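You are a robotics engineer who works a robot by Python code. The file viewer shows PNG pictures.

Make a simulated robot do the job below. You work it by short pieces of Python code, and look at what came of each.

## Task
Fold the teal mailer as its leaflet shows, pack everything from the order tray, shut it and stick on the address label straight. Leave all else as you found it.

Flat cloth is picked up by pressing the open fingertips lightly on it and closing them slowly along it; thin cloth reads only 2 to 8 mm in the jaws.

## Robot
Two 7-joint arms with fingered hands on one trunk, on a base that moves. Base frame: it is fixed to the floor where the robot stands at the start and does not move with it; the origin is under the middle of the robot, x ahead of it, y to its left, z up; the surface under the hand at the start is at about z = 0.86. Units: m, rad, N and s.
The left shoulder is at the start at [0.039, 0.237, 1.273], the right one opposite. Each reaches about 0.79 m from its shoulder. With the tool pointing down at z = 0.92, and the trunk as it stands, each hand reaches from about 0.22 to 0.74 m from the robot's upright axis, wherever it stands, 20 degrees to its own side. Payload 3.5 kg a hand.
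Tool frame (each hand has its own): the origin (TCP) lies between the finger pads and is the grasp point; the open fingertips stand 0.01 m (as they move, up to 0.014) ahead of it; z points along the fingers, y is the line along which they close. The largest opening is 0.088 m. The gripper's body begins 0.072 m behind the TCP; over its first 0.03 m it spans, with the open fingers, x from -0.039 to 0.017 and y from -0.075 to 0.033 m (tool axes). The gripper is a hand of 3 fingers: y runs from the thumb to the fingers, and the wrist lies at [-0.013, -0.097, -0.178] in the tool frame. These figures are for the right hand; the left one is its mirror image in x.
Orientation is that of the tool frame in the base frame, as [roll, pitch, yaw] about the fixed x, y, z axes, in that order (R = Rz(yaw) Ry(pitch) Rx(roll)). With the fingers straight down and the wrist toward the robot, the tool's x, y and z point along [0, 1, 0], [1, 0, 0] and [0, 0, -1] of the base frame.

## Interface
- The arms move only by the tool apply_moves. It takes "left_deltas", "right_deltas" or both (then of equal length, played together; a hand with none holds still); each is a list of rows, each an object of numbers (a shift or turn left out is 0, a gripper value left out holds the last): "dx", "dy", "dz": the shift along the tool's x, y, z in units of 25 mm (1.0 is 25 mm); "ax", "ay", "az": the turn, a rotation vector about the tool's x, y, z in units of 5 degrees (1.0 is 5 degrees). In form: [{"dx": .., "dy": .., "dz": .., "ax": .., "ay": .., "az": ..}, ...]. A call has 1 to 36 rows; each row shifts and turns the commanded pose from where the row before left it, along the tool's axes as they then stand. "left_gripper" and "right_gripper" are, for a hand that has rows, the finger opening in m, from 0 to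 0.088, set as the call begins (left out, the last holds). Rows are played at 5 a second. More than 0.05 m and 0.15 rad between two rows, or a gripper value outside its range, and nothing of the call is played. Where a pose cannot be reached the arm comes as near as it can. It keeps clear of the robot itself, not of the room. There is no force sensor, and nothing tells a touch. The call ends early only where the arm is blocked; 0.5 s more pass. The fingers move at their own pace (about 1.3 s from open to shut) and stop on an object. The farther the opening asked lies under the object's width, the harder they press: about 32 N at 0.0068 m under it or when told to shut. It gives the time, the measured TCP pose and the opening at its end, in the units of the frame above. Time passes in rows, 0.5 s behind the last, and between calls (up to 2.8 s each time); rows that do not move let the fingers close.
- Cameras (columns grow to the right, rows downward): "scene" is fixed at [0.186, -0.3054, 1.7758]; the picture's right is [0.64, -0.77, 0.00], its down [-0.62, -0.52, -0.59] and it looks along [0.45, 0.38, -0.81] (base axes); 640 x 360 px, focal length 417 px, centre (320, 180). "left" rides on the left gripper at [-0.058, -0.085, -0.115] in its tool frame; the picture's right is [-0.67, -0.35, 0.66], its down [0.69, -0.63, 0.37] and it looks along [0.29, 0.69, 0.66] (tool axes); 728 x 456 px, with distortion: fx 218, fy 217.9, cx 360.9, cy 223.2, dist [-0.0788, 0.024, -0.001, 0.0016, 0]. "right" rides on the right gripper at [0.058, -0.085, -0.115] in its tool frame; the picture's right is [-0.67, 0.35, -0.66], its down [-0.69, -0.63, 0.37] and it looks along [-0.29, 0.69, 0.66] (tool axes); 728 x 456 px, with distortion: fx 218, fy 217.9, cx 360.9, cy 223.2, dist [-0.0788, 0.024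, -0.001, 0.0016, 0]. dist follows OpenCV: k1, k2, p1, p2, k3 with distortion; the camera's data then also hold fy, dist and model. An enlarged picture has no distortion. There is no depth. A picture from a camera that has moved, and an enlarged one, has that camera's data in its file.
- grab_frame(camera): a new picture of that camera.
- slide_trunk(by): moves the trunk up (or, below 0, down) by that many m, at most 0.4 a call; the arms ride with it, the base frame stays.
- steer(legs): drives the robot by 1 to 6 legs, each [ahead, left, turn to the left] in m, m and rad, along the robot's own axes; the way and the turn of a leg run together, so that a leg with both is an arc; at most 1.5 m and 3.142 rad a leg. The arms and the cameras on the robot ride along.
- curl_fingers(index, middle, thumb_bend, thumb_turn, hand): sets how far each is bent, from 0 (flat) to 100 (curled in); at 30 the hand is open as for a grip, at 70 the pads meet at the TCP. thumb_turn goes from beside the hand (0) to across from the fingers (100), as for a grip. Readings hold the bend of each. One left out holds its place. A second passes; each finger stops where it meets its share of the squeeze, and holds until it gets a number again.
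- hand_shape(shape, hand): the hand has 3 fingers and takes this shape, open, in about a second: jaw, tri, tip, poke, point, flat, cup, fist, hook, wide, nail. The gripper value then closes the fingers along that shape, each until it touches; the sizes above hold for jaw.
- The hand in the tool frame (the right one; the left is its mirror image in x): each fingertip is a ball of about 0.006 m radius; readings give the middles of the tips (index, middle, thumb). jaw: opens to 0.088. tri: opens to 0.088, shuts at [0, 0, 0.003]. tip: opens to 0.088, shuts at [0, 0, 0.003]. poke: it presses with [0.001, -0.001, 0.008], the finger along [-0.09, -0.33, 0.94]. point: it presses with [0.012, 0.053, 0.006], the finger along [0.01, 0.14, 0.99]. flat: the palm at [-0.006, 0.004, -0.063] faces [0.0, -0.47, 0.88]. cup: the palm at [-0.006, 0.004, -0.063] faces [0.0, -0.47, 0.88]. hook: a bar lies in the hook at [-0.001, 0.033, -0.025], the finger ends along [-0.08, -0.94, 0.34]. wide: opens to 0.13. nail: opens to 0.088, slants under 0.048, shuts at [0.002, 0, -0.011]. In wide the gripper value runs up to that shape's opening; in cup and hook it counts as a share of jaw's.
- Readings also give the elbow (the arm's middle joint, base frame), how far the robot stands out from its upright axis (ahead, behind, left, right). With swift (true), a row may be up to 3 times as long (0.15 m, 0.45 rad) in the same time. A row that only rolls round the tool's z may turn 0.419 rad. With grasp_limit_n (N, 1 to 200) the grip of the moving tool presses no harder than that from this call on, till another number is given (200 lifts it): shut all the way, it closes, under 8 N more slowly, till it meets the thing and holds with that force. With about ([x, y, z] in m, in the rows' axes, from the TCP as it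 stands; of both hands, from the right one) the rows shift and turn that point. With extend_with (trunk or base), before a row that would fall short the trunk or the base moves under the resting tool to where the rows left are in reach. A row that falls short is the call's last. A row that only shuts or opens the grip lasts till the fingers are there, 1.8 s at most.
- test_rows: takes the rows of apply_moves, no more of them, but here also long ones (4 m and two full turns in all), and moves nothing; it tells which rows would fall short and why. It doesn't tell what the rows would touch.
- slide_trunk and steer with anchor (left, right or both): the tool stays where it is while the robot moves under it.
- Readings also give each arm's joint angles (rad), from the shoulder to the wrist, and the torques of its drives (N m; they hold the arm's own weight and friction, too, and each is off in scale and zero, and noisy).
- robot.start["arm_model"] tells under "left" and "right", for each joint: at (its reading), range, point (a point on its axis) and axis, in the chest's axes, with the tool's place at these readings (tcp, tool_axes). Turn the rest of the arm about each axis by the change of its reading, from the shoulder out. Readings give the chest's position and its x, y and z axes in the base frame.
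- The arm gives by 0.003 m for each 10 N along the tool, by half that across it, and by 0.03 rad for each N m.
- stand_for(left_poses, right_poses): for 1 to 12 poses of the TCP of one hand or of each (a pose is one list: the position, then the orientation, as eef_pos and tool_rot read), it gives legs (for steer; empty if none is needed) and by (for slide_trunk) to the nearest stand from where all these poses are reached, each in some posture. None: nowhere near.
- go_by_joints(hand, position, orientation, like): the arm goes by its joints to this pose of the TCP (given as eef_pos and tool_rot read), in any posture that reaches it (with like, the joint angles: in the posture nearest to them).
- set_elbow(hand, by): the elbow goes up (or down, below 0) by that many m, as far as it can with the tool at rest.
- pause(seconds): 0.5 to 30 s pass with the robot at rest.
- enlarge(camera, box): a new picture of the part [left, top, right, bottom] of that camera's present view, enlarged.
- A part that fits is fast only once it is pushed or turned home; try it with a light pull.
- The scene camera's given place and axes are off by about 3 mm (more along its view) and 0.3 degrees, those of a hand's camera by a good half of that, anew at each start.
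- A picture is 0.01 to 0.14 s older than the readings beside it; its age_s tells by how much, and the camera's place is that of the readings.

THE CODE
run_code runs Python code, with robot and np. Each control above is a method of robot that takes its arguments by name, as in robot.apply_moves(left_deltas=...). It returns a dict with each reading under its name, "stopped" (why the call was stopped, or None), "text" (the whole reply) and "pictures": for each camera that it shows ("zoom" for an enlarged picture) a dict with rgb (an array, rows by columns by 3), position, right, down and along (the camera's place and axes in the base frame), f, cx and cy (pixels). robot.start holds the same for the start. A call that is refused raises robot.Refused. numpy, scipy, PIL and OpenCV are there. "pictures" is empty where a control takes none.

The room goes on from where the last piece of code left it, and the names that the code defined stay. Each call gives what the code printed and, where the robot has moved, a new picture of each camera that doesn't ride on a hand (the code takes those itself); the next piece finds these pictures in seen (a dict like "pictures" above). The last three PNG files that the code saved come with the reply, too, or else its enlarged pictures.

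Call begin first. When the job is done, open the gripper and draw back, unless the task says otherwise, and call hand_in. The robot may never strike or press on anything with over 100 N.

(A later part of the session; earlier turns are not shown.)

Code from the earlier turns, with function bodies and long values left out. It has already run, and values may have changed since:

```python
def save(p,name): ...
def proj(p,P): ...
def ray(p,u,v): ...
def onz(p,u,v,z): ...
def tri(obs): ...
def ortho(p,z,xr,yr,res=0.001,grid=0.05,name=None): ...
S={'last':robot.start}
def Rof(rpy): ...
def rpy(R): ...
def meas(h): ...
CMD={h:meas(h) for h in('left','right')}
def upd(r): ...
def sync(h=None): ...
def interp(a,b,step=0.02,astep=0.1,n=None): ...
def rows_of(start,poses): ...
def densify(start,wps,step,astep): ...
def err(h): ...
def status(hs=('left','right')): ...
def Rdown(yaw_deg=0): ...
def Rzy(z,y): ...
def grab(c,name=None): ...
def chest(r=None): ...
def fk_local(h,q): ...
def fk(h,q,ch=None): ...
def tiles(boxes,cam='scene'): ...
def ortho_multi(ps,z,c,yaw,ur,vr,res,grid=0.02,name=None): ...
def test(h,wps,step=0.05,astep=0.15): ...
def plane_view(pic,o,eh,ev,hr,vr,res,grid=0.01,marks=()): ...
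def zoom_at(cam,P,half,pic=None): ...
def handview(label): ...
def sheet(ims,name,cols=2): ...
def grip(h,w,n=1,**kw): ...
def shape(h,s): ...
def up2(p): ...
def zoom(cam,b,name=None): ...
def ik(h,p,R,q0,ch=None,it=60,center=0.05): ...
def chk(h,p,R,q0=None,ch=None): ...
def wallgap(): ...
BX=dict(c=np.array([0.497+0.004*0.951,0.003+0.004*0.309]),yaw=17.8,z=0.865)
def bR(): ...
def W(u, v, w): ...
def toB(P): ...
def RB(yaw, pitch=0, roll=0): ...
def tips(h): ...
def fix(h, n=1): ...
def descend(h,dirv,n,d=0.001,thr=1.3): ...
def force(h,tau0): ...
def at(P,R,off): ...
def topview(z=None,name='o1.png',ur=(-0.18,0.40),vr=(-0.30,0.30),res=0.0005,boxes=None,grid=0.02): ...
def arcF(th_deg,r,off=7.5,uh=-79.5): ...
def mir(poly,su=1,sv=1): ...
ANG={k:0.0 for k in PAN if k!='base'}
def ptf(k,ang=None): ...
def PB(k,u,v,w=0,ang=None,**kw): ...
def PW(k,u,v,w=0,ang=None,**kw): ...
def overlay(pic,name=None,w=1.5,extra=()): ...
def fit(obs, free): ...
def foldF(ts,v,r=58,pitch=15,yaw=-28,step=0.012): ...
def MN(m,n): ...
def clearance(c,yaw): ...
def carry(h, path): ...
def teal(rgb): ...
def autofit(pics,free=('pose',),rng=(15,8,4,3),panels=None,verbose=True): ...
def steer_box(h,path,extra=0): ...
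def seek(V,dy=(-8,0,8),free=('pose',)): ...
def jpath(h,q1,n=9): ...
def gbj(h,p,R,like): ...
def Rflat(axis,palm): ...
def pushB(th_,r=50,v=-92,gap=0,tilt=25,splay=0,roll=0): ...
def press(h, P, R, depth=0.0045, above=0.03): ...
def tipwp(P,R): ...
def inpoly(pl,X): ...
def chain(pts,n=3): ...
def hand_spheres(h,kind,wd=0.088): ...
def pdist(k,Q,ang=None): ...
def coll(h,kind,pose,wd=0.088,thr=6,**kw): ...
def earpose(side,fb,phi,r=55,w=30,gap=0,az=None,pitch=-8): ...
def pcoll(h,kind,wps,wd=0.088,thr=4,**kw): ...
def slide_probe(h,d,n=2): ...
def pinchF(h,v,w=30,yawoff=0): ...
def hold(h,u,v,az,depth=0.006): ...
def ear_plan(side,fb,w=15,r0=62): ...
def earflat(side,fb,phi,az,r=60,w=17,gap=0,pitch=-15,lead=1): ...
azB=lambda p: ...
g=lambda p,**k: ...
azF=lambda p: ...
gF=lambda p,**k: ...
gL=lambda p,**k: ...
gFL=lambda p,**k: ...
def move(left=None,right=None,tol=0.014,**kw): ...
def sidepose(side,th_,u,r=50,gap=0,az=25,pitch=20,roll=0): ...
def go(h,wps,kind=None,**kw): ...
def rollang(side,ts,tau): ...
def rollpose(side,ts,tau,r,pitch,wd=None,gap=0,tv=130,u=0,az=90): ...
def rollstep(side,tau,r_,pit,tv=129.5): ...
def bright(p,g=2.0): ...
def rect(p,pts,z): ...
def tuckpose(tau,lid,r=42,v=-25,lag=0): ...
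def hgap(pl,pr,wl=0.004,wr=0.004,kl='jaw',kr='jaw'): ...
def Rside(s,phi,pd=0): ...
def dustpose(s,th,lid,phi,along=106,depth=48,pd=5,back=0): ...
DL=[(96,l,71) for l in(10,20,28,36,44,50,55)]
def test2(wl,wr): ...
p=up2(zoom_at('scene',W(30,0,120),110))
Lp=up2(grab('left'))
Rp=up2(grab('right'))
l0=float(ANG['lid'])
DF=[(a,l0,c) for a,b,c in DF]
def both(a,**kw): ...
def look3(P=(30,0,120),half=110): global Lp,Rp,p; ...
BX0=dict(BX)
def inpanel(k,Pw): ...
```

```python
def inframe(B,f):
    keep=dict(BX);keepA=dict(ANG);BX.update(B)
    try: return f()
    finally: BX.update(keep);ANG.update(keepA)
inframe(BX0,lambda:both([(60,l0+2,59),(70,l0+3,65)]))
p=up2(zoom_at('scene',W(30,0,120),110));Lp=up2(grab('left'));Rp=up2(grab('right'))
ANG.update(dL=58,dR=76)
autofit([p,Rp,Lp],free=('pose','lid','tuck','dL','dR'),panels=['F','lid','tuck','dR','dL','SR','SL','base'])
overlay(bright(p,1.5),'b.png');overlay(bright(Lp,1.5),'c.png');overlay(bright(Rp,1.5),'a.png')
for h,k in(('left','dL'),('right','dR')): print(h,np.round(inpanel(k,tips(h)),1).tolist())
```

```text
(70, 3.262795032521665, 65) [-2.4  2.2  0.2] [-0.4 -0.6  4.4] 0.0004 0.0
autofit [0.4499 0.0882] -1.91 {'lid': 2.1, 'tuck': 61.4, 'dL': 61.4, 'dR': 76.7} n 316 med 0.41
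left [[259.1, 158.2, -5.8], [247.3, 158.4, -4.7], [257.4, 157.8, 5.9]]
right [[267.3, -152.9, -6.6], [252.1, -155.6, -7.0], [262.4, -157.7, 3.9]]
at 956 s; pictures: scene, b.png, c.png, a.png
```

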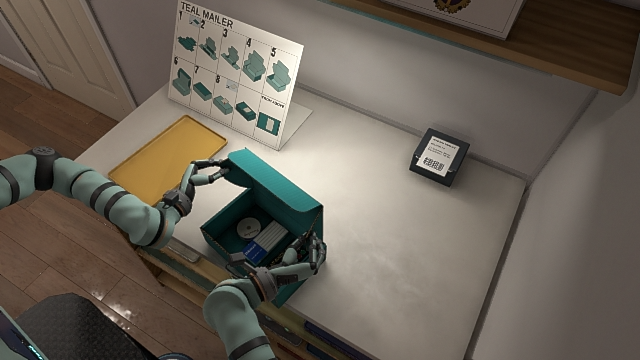

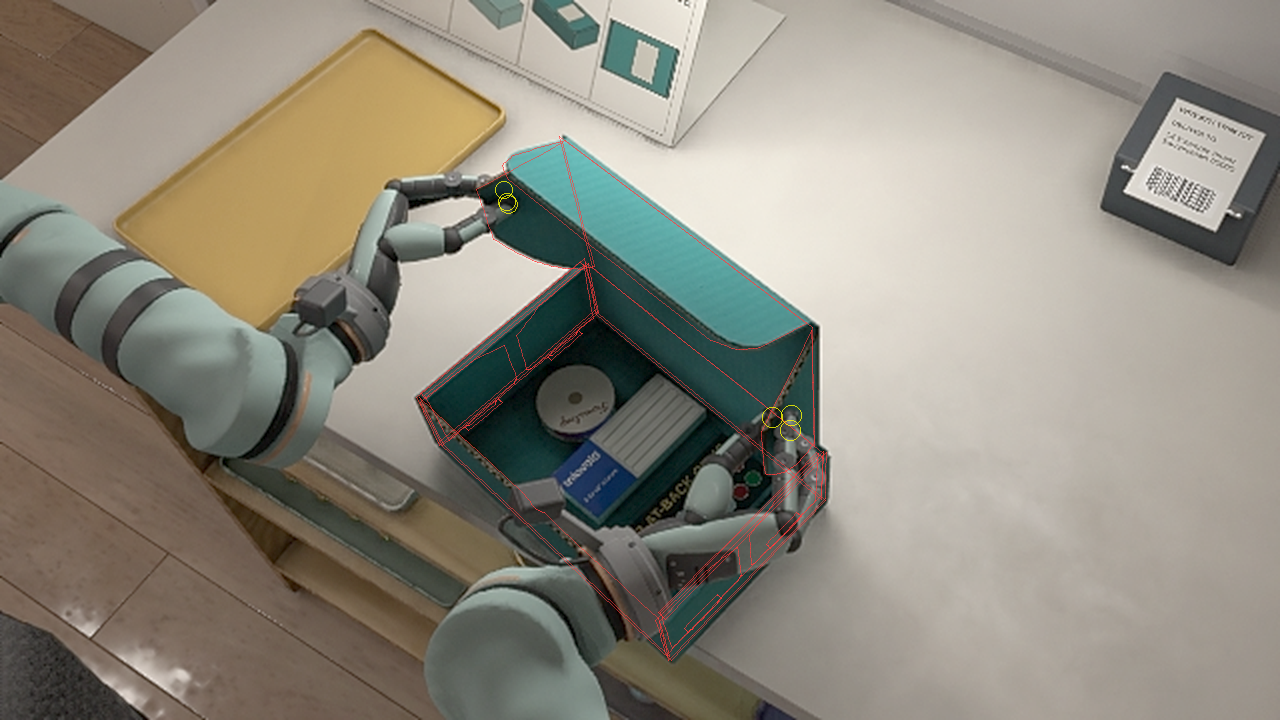

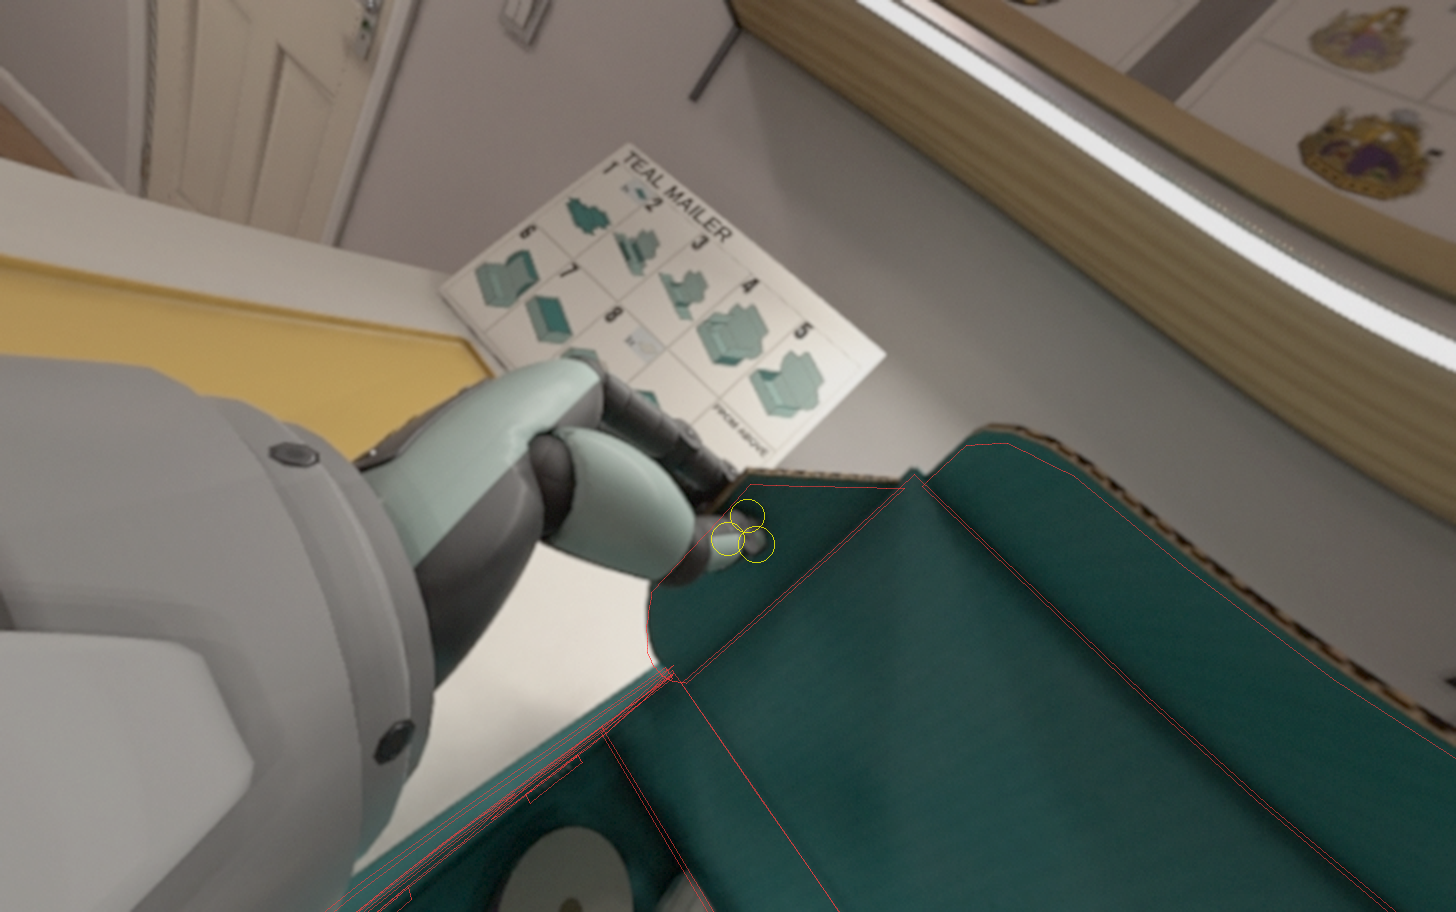

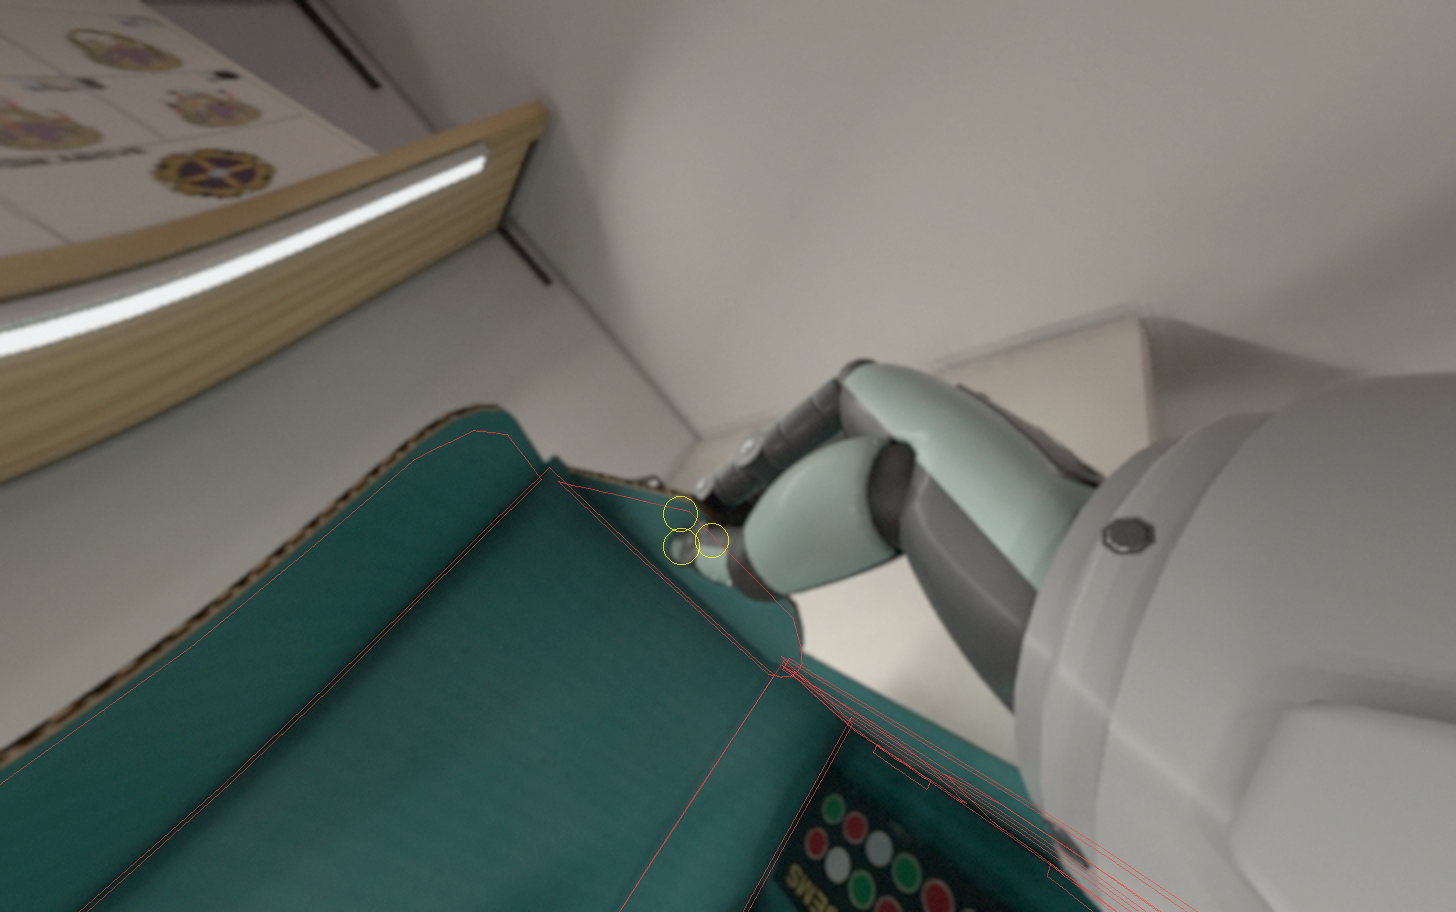

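```python
def anchors():
    A={}
    for h,k,s in(('left','dL',1),('right','dR',-1)):
        P,R=CMD[h];A[h]=inpanel(k,P+R@np.array([0.001*s,0,0.003]))
    print({h:np.round(v,1).tolist() for h,v in A.items()});return A
def dp(h,A,th,lid,phi,pd=5):
    s,k=(1,'dL') if h=='left' else (-1,'dR')
    return at(PW(k,*A[h],**{k:th,'lid':lid}),Rside(s,phi,pd),[0.001*s,0,0.003])
def both2(A,seq):
    for tl,tr,lid,ph in seq:
        move(left=[dp('left',A,tl,lid,ph)],right=[dp('right',A,tr,lid,ph)],step=0.004,astep=0.05,quiet=True)
    ANG.update(dL=tl,dR=tr,lid=lid);print(np.round(err('left')[0],1),np.round(err('right')[0],1),S['last']['left_width'],S['last']['right_width'])
def refit(free=('pose','lid','tuck','dL','dR'),P=(30,0,120),half=110):
    global p,Lp,Rp
    p=up2(zoom_at('scene',W(*P),half));Lp=up2(grab('left'));Rp=up2(grab('right'))
    autofit([p,Rp,Lp],free=free,panels=['F','lid','tuck','dR','dL','SR','SL','base'])
    overlay(bright(p,1.5),'b.png');overlay(bright(Lp,1.5),'c.png');overlay(bright(Rp,1.5),'a.png')
    for h,k in(('left','dL'),('right','dR')): print(h,np.round(inpanel(k,tips(h)),1).tolist())
A=anchors()
both2(A,[(78,85,2,69),(95,94,2,71)])
refit()
```

```text
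{'left': [255.4, 154.6, 0.5], 'right': [255.5, -154.9, -3.1]}
[-3.1  2.3 -1.2] [-0.1 -2.1  2.7] 0.0004 0.0
autofit [0.449  0.0888] -2.63 {'lid': 1.4, 'tuck': 61.3, 'dL': 95.8, 'dR': 94.0} n 357 med 0.44
left [[258.4, 157.3, -5.3], [246.1, 157.8, -6.6], [256.6, 162.6, 5.0]]
right [[265.1, -150.6, -7.6], [249.4, -152.9, -9.6], [260.1, -157.5, 1.6]]
at 958 s; pictures: scene, b.png, c.png, a.png
```

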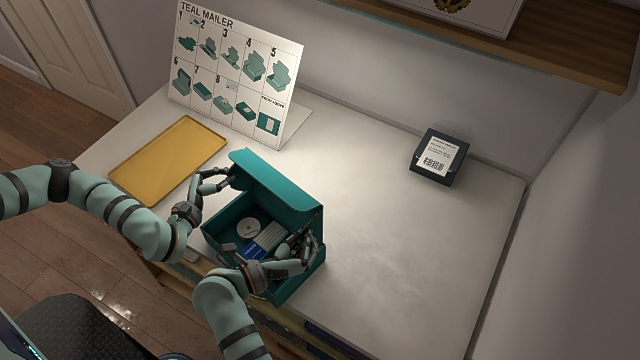

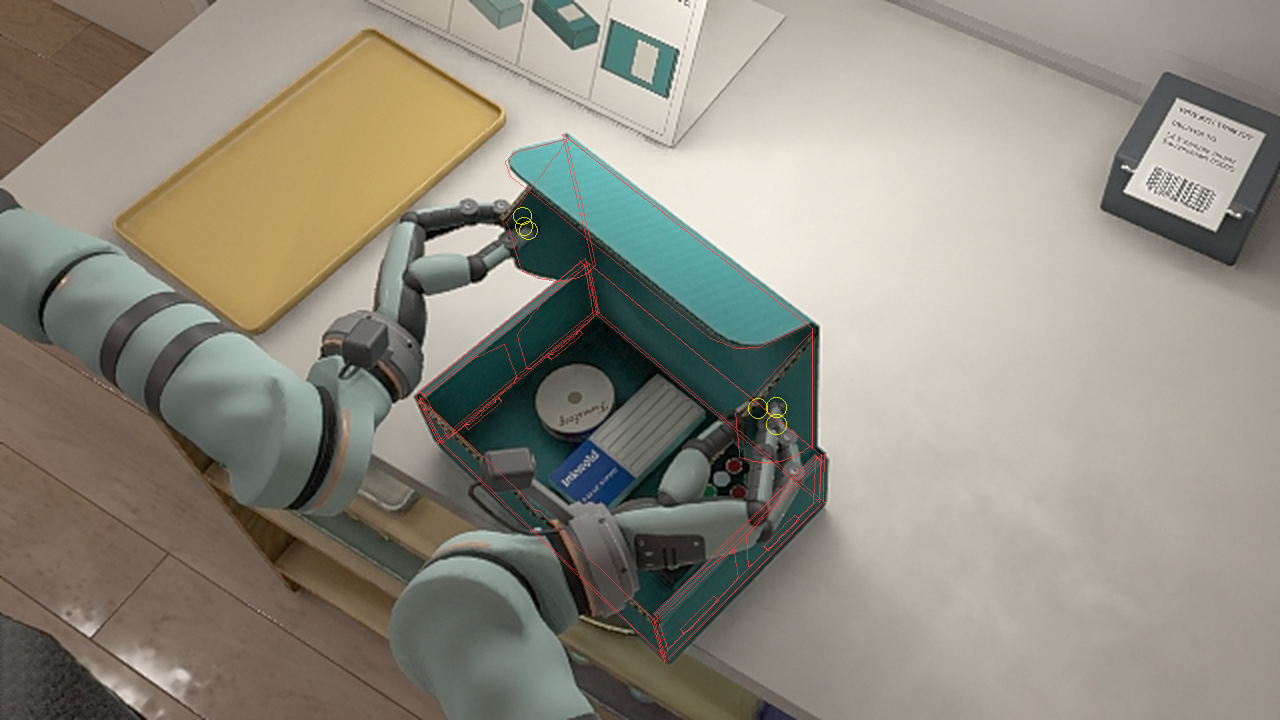

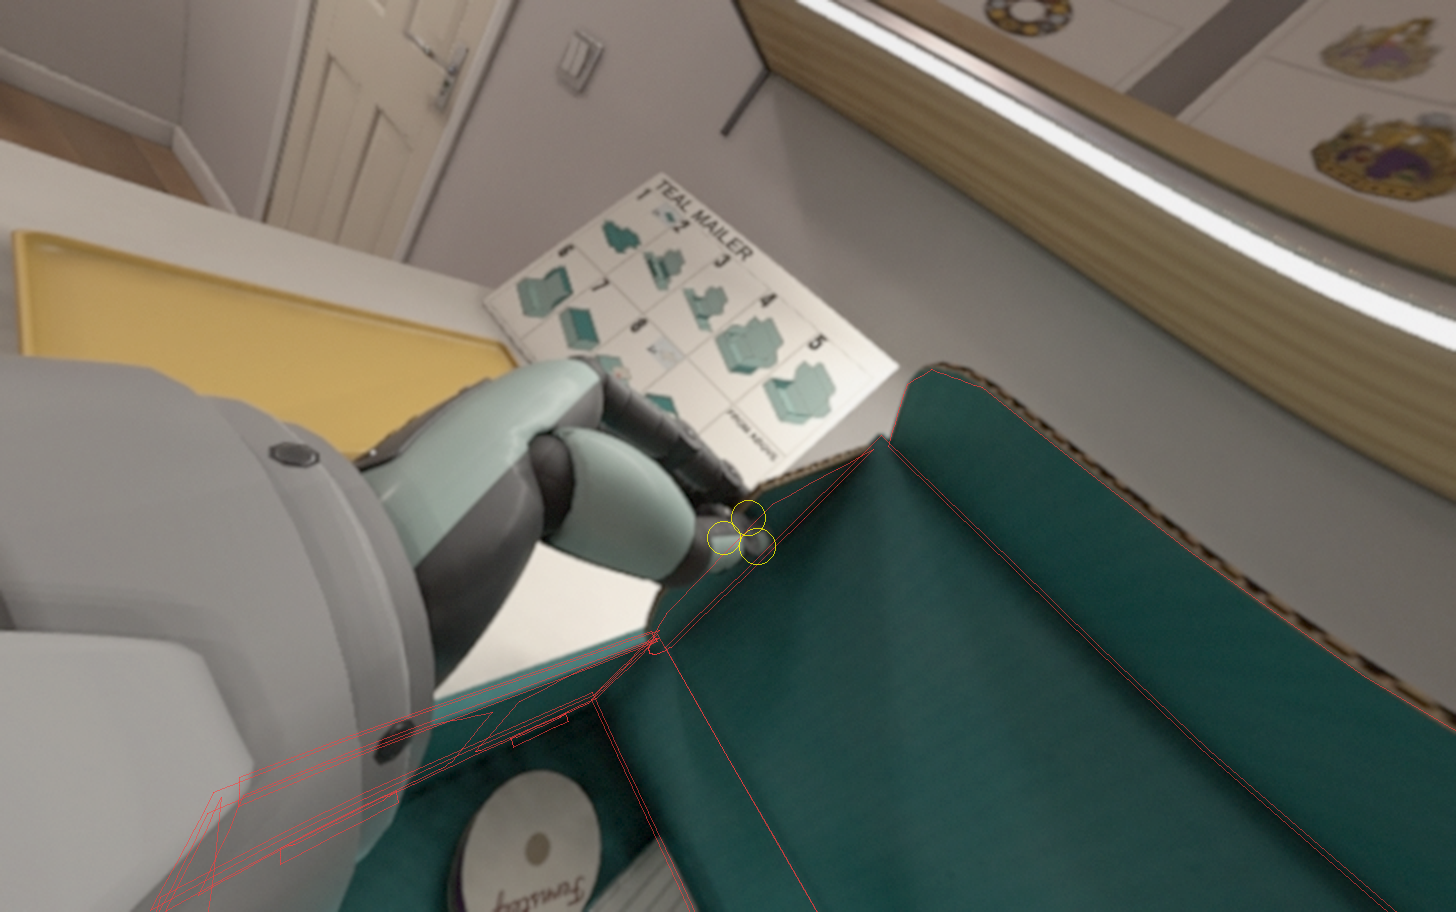

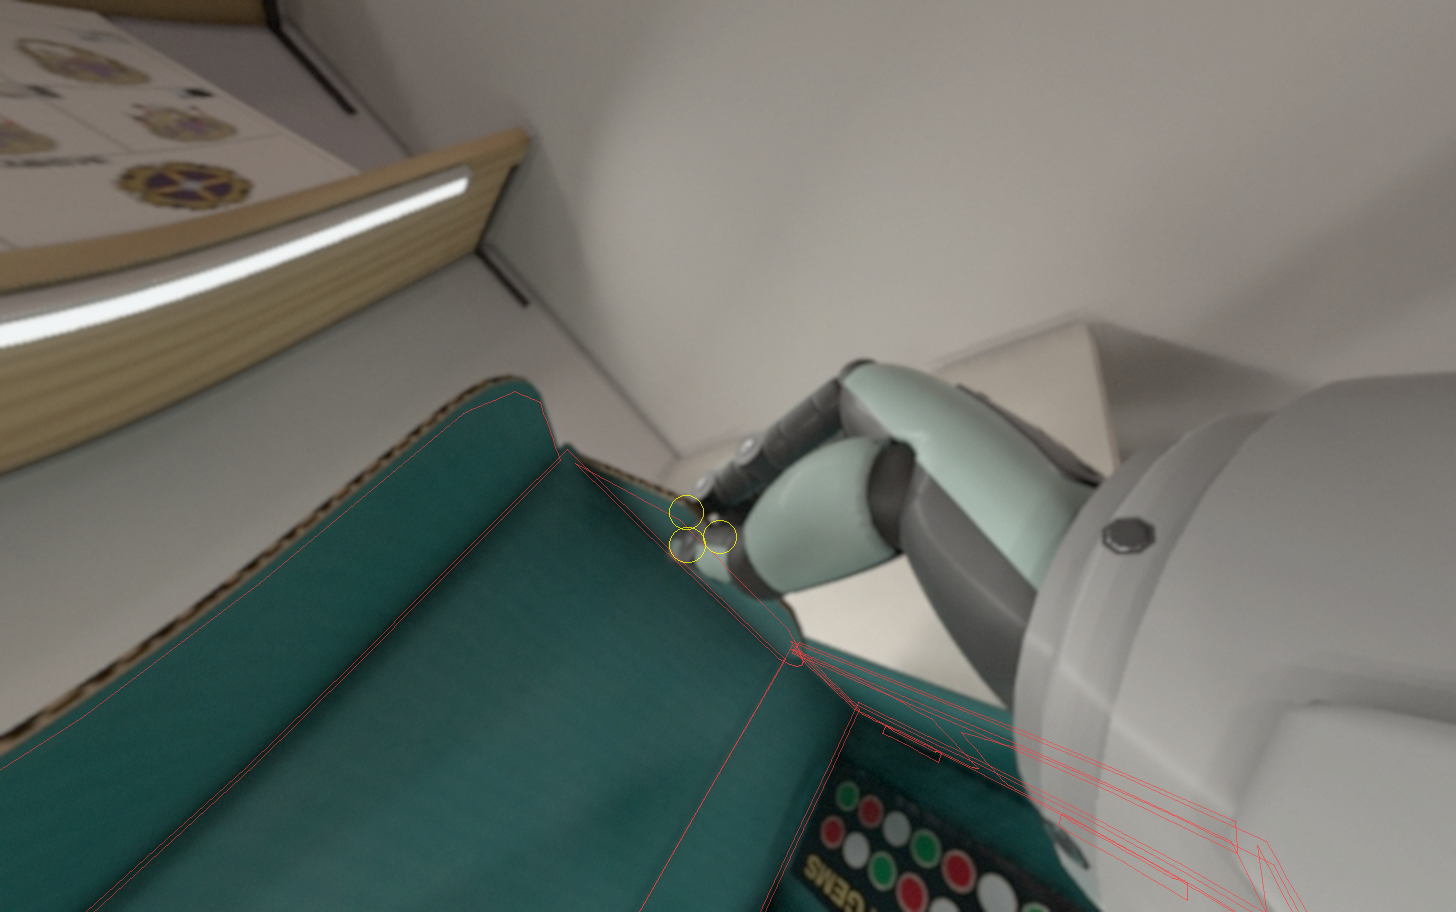

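```python
Lp1=grab('left');Rp1=grab('right')
zl=bright(up2(zoom_at('left',W(40,112,130),85,Lp1)),1.8);save(zl,'a.png')
zr=bright(up2(zoom_at('right',W(40,-112,130),85,Rp1)),1.8);save(zr,'b.png')
zs=bright(up2(zoom_at('scene',W(40,0,150),65)),1.8);save(zs,'c.png')
print(toB(Lp1['position']),toB(Rp1['position']))
```

```text
[-98.7509  64.8688 243.9   ] [-97.5039 -71.4172 248.1   ]
at 958 s; pictures: a.png, b.png, c.png
```

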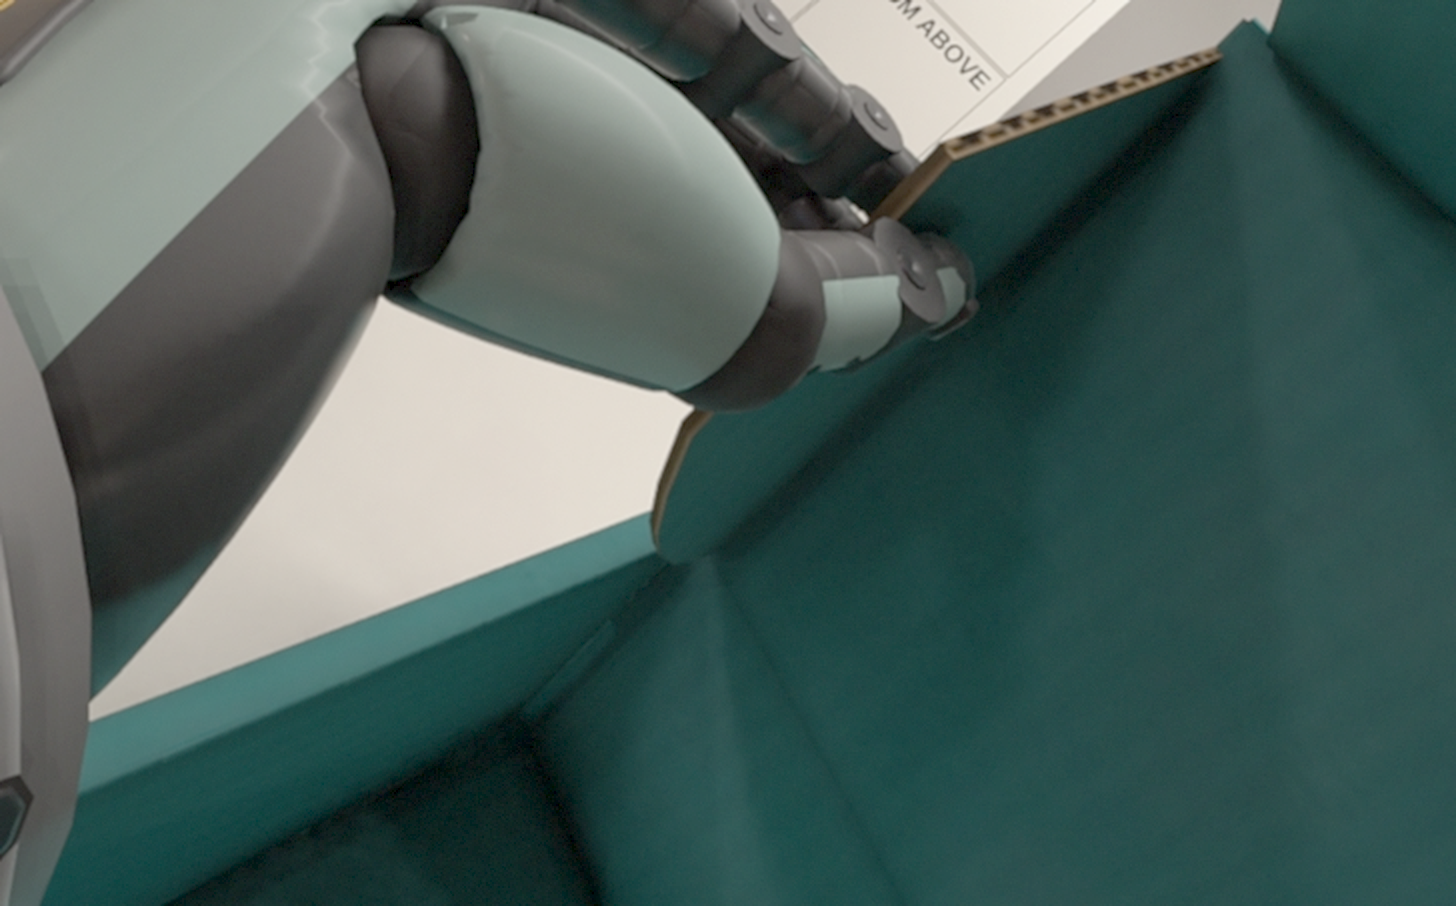

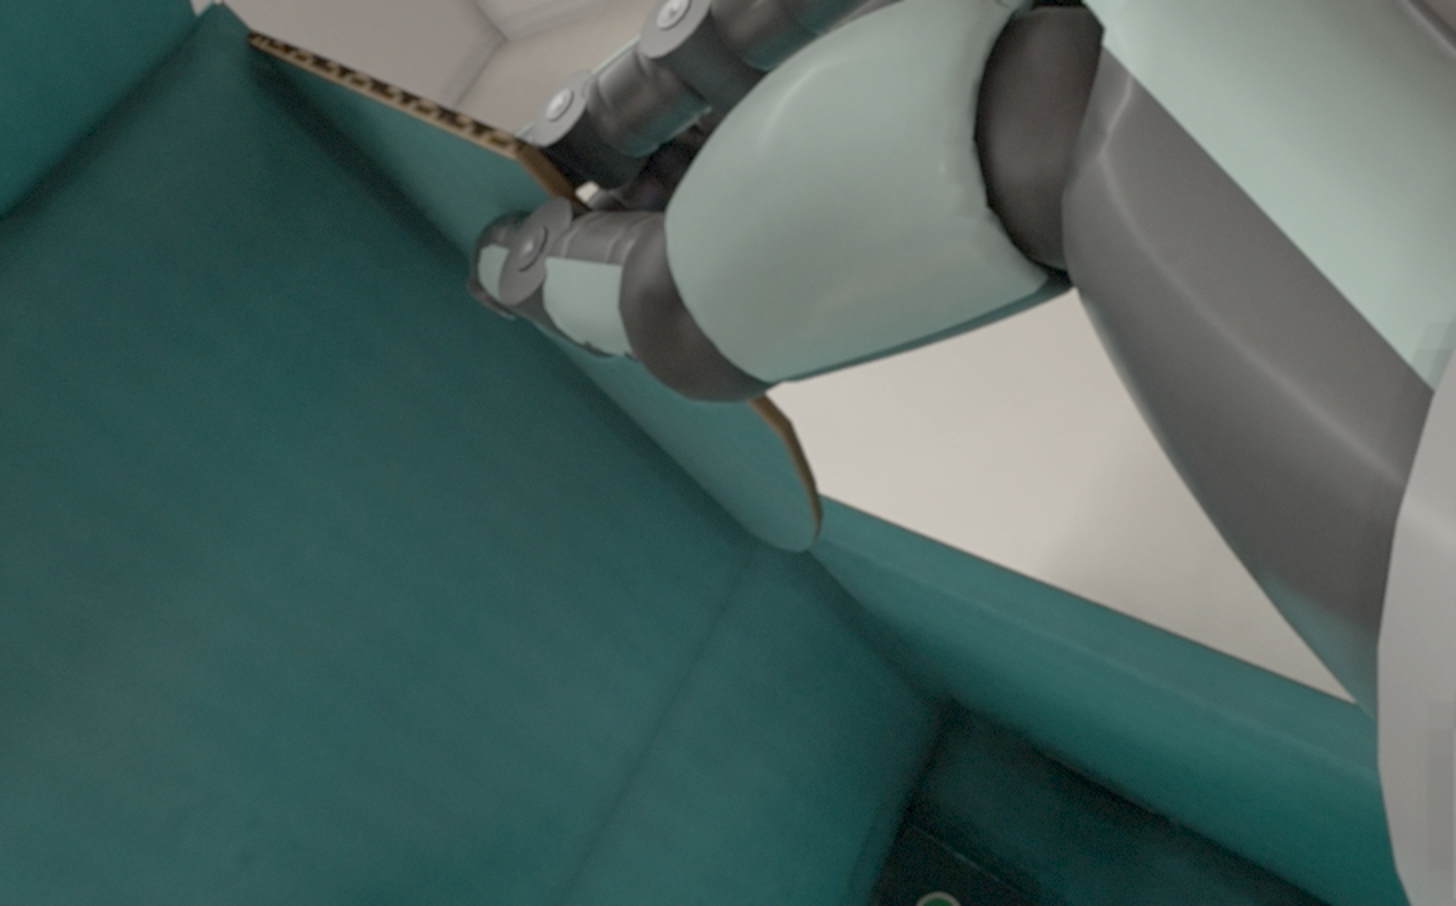

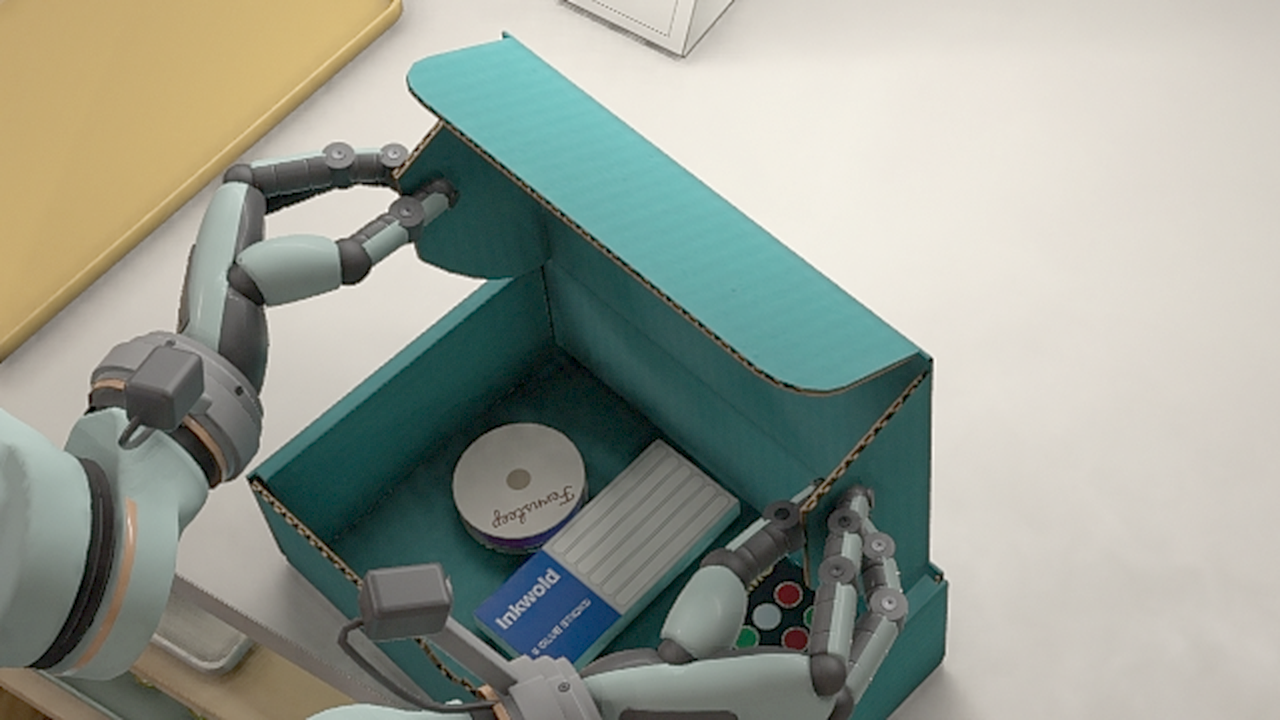

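```python
T={'cornerL':[(zl,950,152),(zs,398,178)],'lidL':[(zl,1248,20),(zs,505,34)],'cornerR':[(zr,518,148),(zs,806,510)],'rootR':[(zr,250,40),(zs,927,369)],'lidR':[(zr,217,4),(zs,929,357)],
'lowL':[(zl,690,421),(zs,417,257)]}
Q={}
for k,o in T.items():
    P,r=tri(o);Q[k]=toB(P);print(k,np.round(toB(P),1),np.round(r*1000,1))
```

```text
cornerL [ 16.7 108.7 196.9] [1.6 1.6]
lidL [ 80.  111.7 225.8] [1.6 1.6]
cornerR [  18.6 -112.1  198.1] [0.1 0.1]
rootR [  80.  -113.4  220.1] [0.2 0.2]
lidR [  80.5 -113.8  227.7] [0.3 0.3]
lowL [ 16.  110.1 142.2] [0.9 0.9]
at 958 s; pictures: none, as the robot has not moved
```

```python
A=anchors()
both2(A,[(97.5,96.5,6,71),(97.5,96.5,15,71),(97.5,96.5,25,71),(97.5,96.5,34,71)])
refit(free=('pose','lid','tuck'),P=(0,0,110),half=85)
```

```text
{'left': [254.9, 156.1, -0.1], 'right': [255.0, -153.6, -3.1]}
[-1.4  1.4  1.3] [-0.5 -1.9  3.9] 0.0004 0.0
autofit [0.45   0.0896] -2.32 {'lid': 33.5, 'tuck': 101.4} n 194 med 0.4
left [[259.7, 153.7, -3.2], [249.9, 160.7, -5.5], [258.9, 160.5, 6.1]]
right [[262.4, -148.4, -8.5], [250.8, -158.3, -10.1], [262.1, -156.6, 2.8]]
at 963 s; pictures: scene, b.png, c.png, a.png
```

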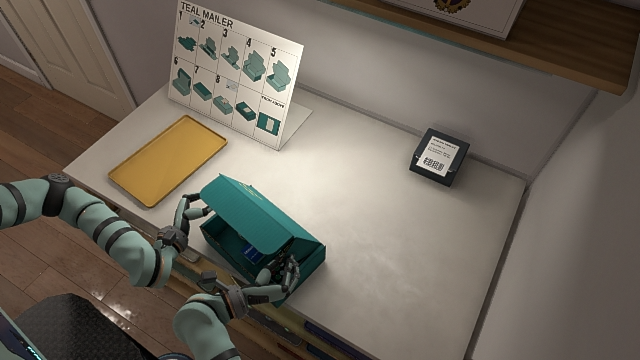

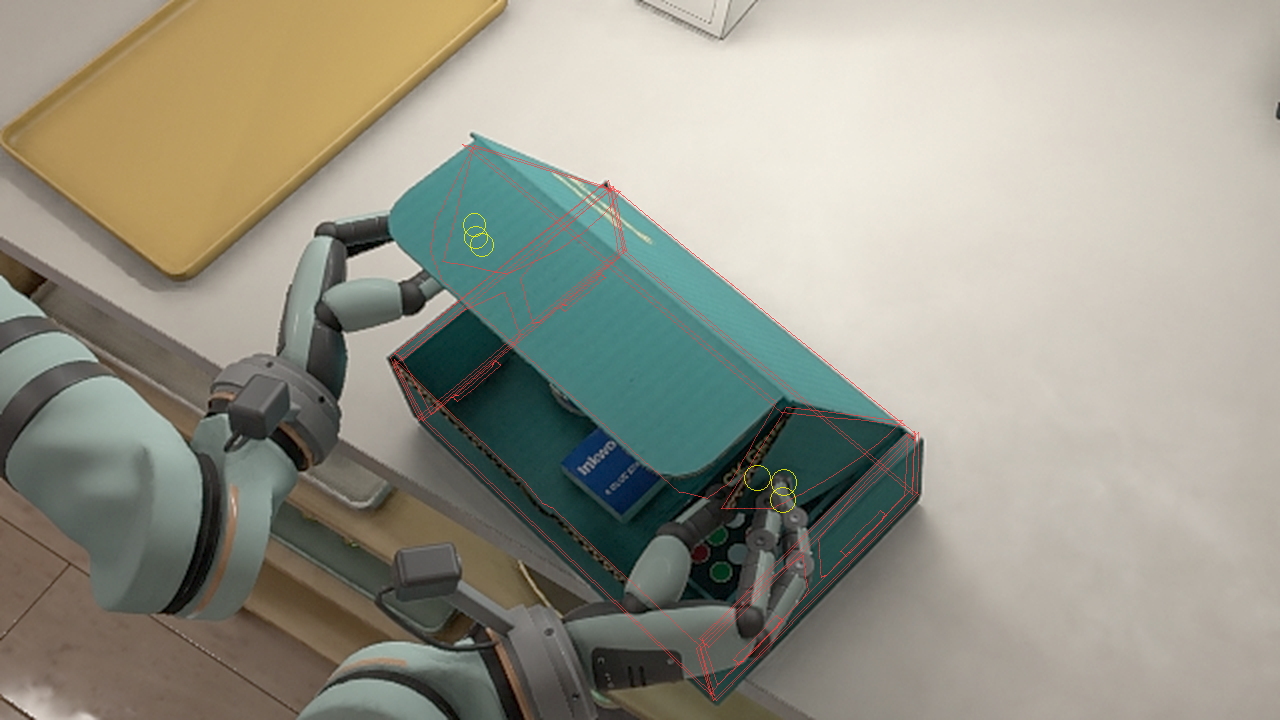

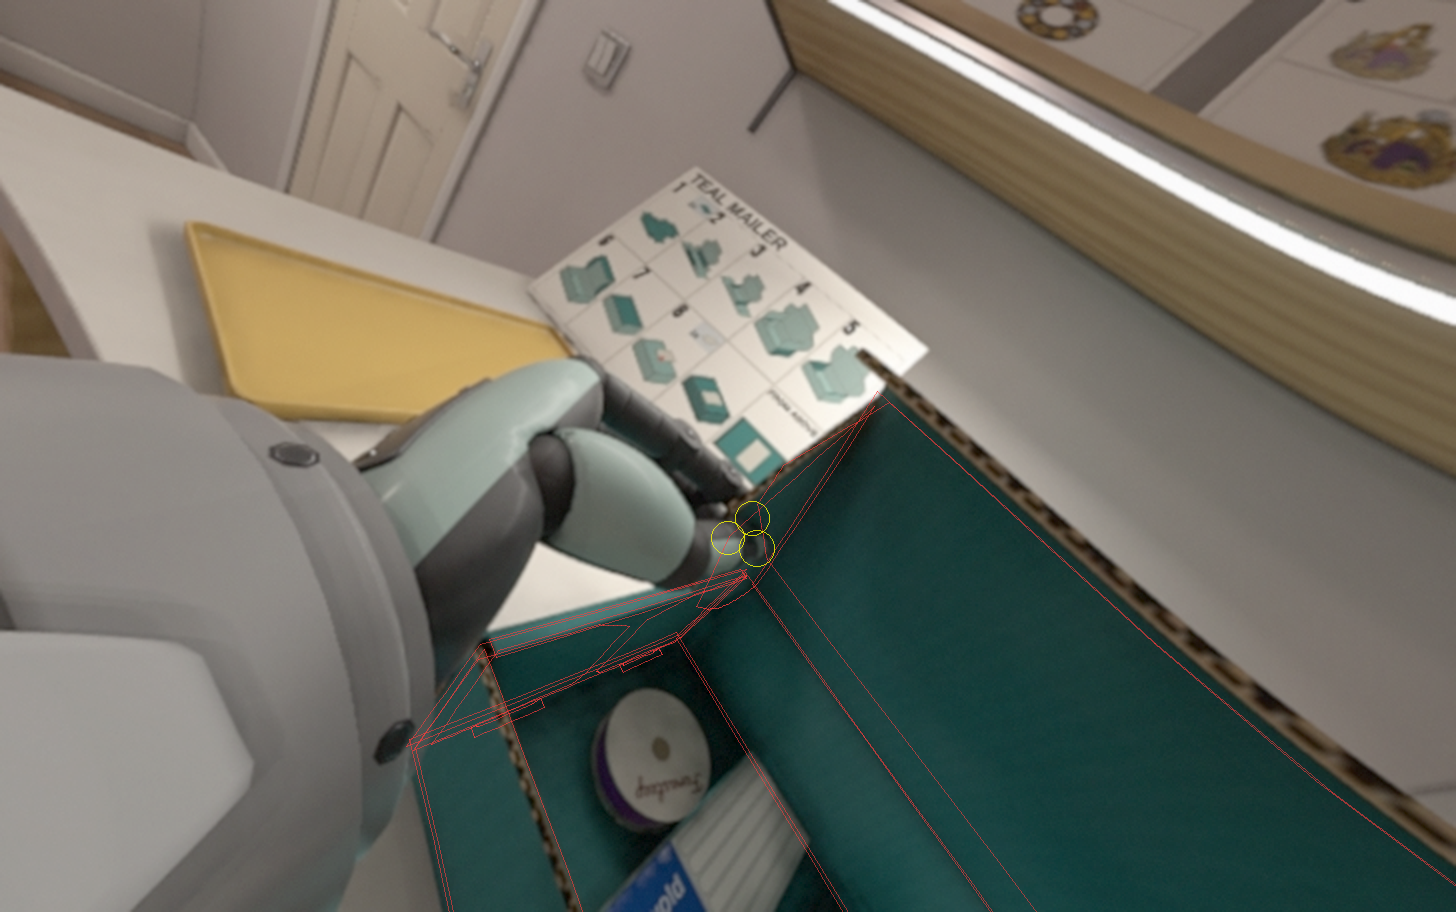

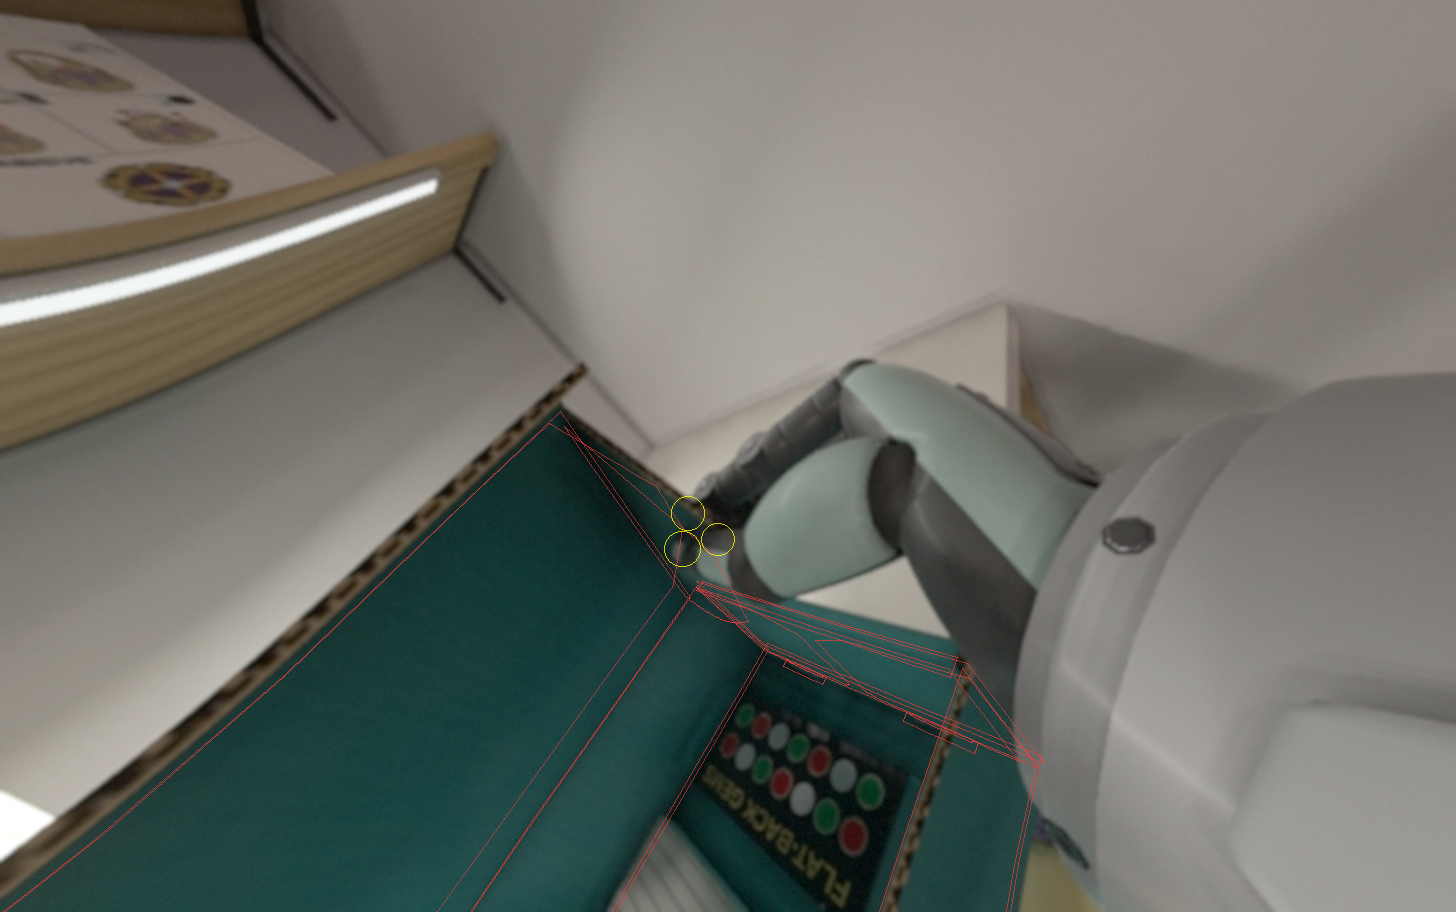

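```python
ANG.update(tuck=60,lid=33)
A=anchors()
for l in (44,50,55):
    for h in('left','right'): print(l,h,[c for c in coll(h,'jaw',dp(h,A,97 if h=='left' else 96,l,71),0.003,thr=8,lid=l) if '-d' not in c])
both2(A,[(97.5,96.5,41,71),(97,96,48,71),(96.5,95.5,55,71)])
p=up2(zoom_at('scene',W(0,0,90),70));save(bright(p,1.6),'b.png')
Lp1=grab('left');Rp1=grab('right')
zl=bright(up2(zoom_at('left',W(0,112,70),110,Lp1)),1.8);save(zl,'a.png')
zr=bright(up2(zoom_at('right',W(0,-112,70),110,Rp1)),1.8);save(zr,'c.png')
```

```text
{'left': [254.4, 158.3, 0.4], 'right': [255.1, -156.7, -4.3]}
44 left []
44 right []
50 left []
50 right []
55 left ['middle-SL:8', 'middle-spL:6']
55 right ['middle-spR:8']
[-1.7  0.   1.2] [-0.6 -1.3  3.6] 0.0004 0.0
at 967 s; pictures: scene, b.png, a.png, c.png
```

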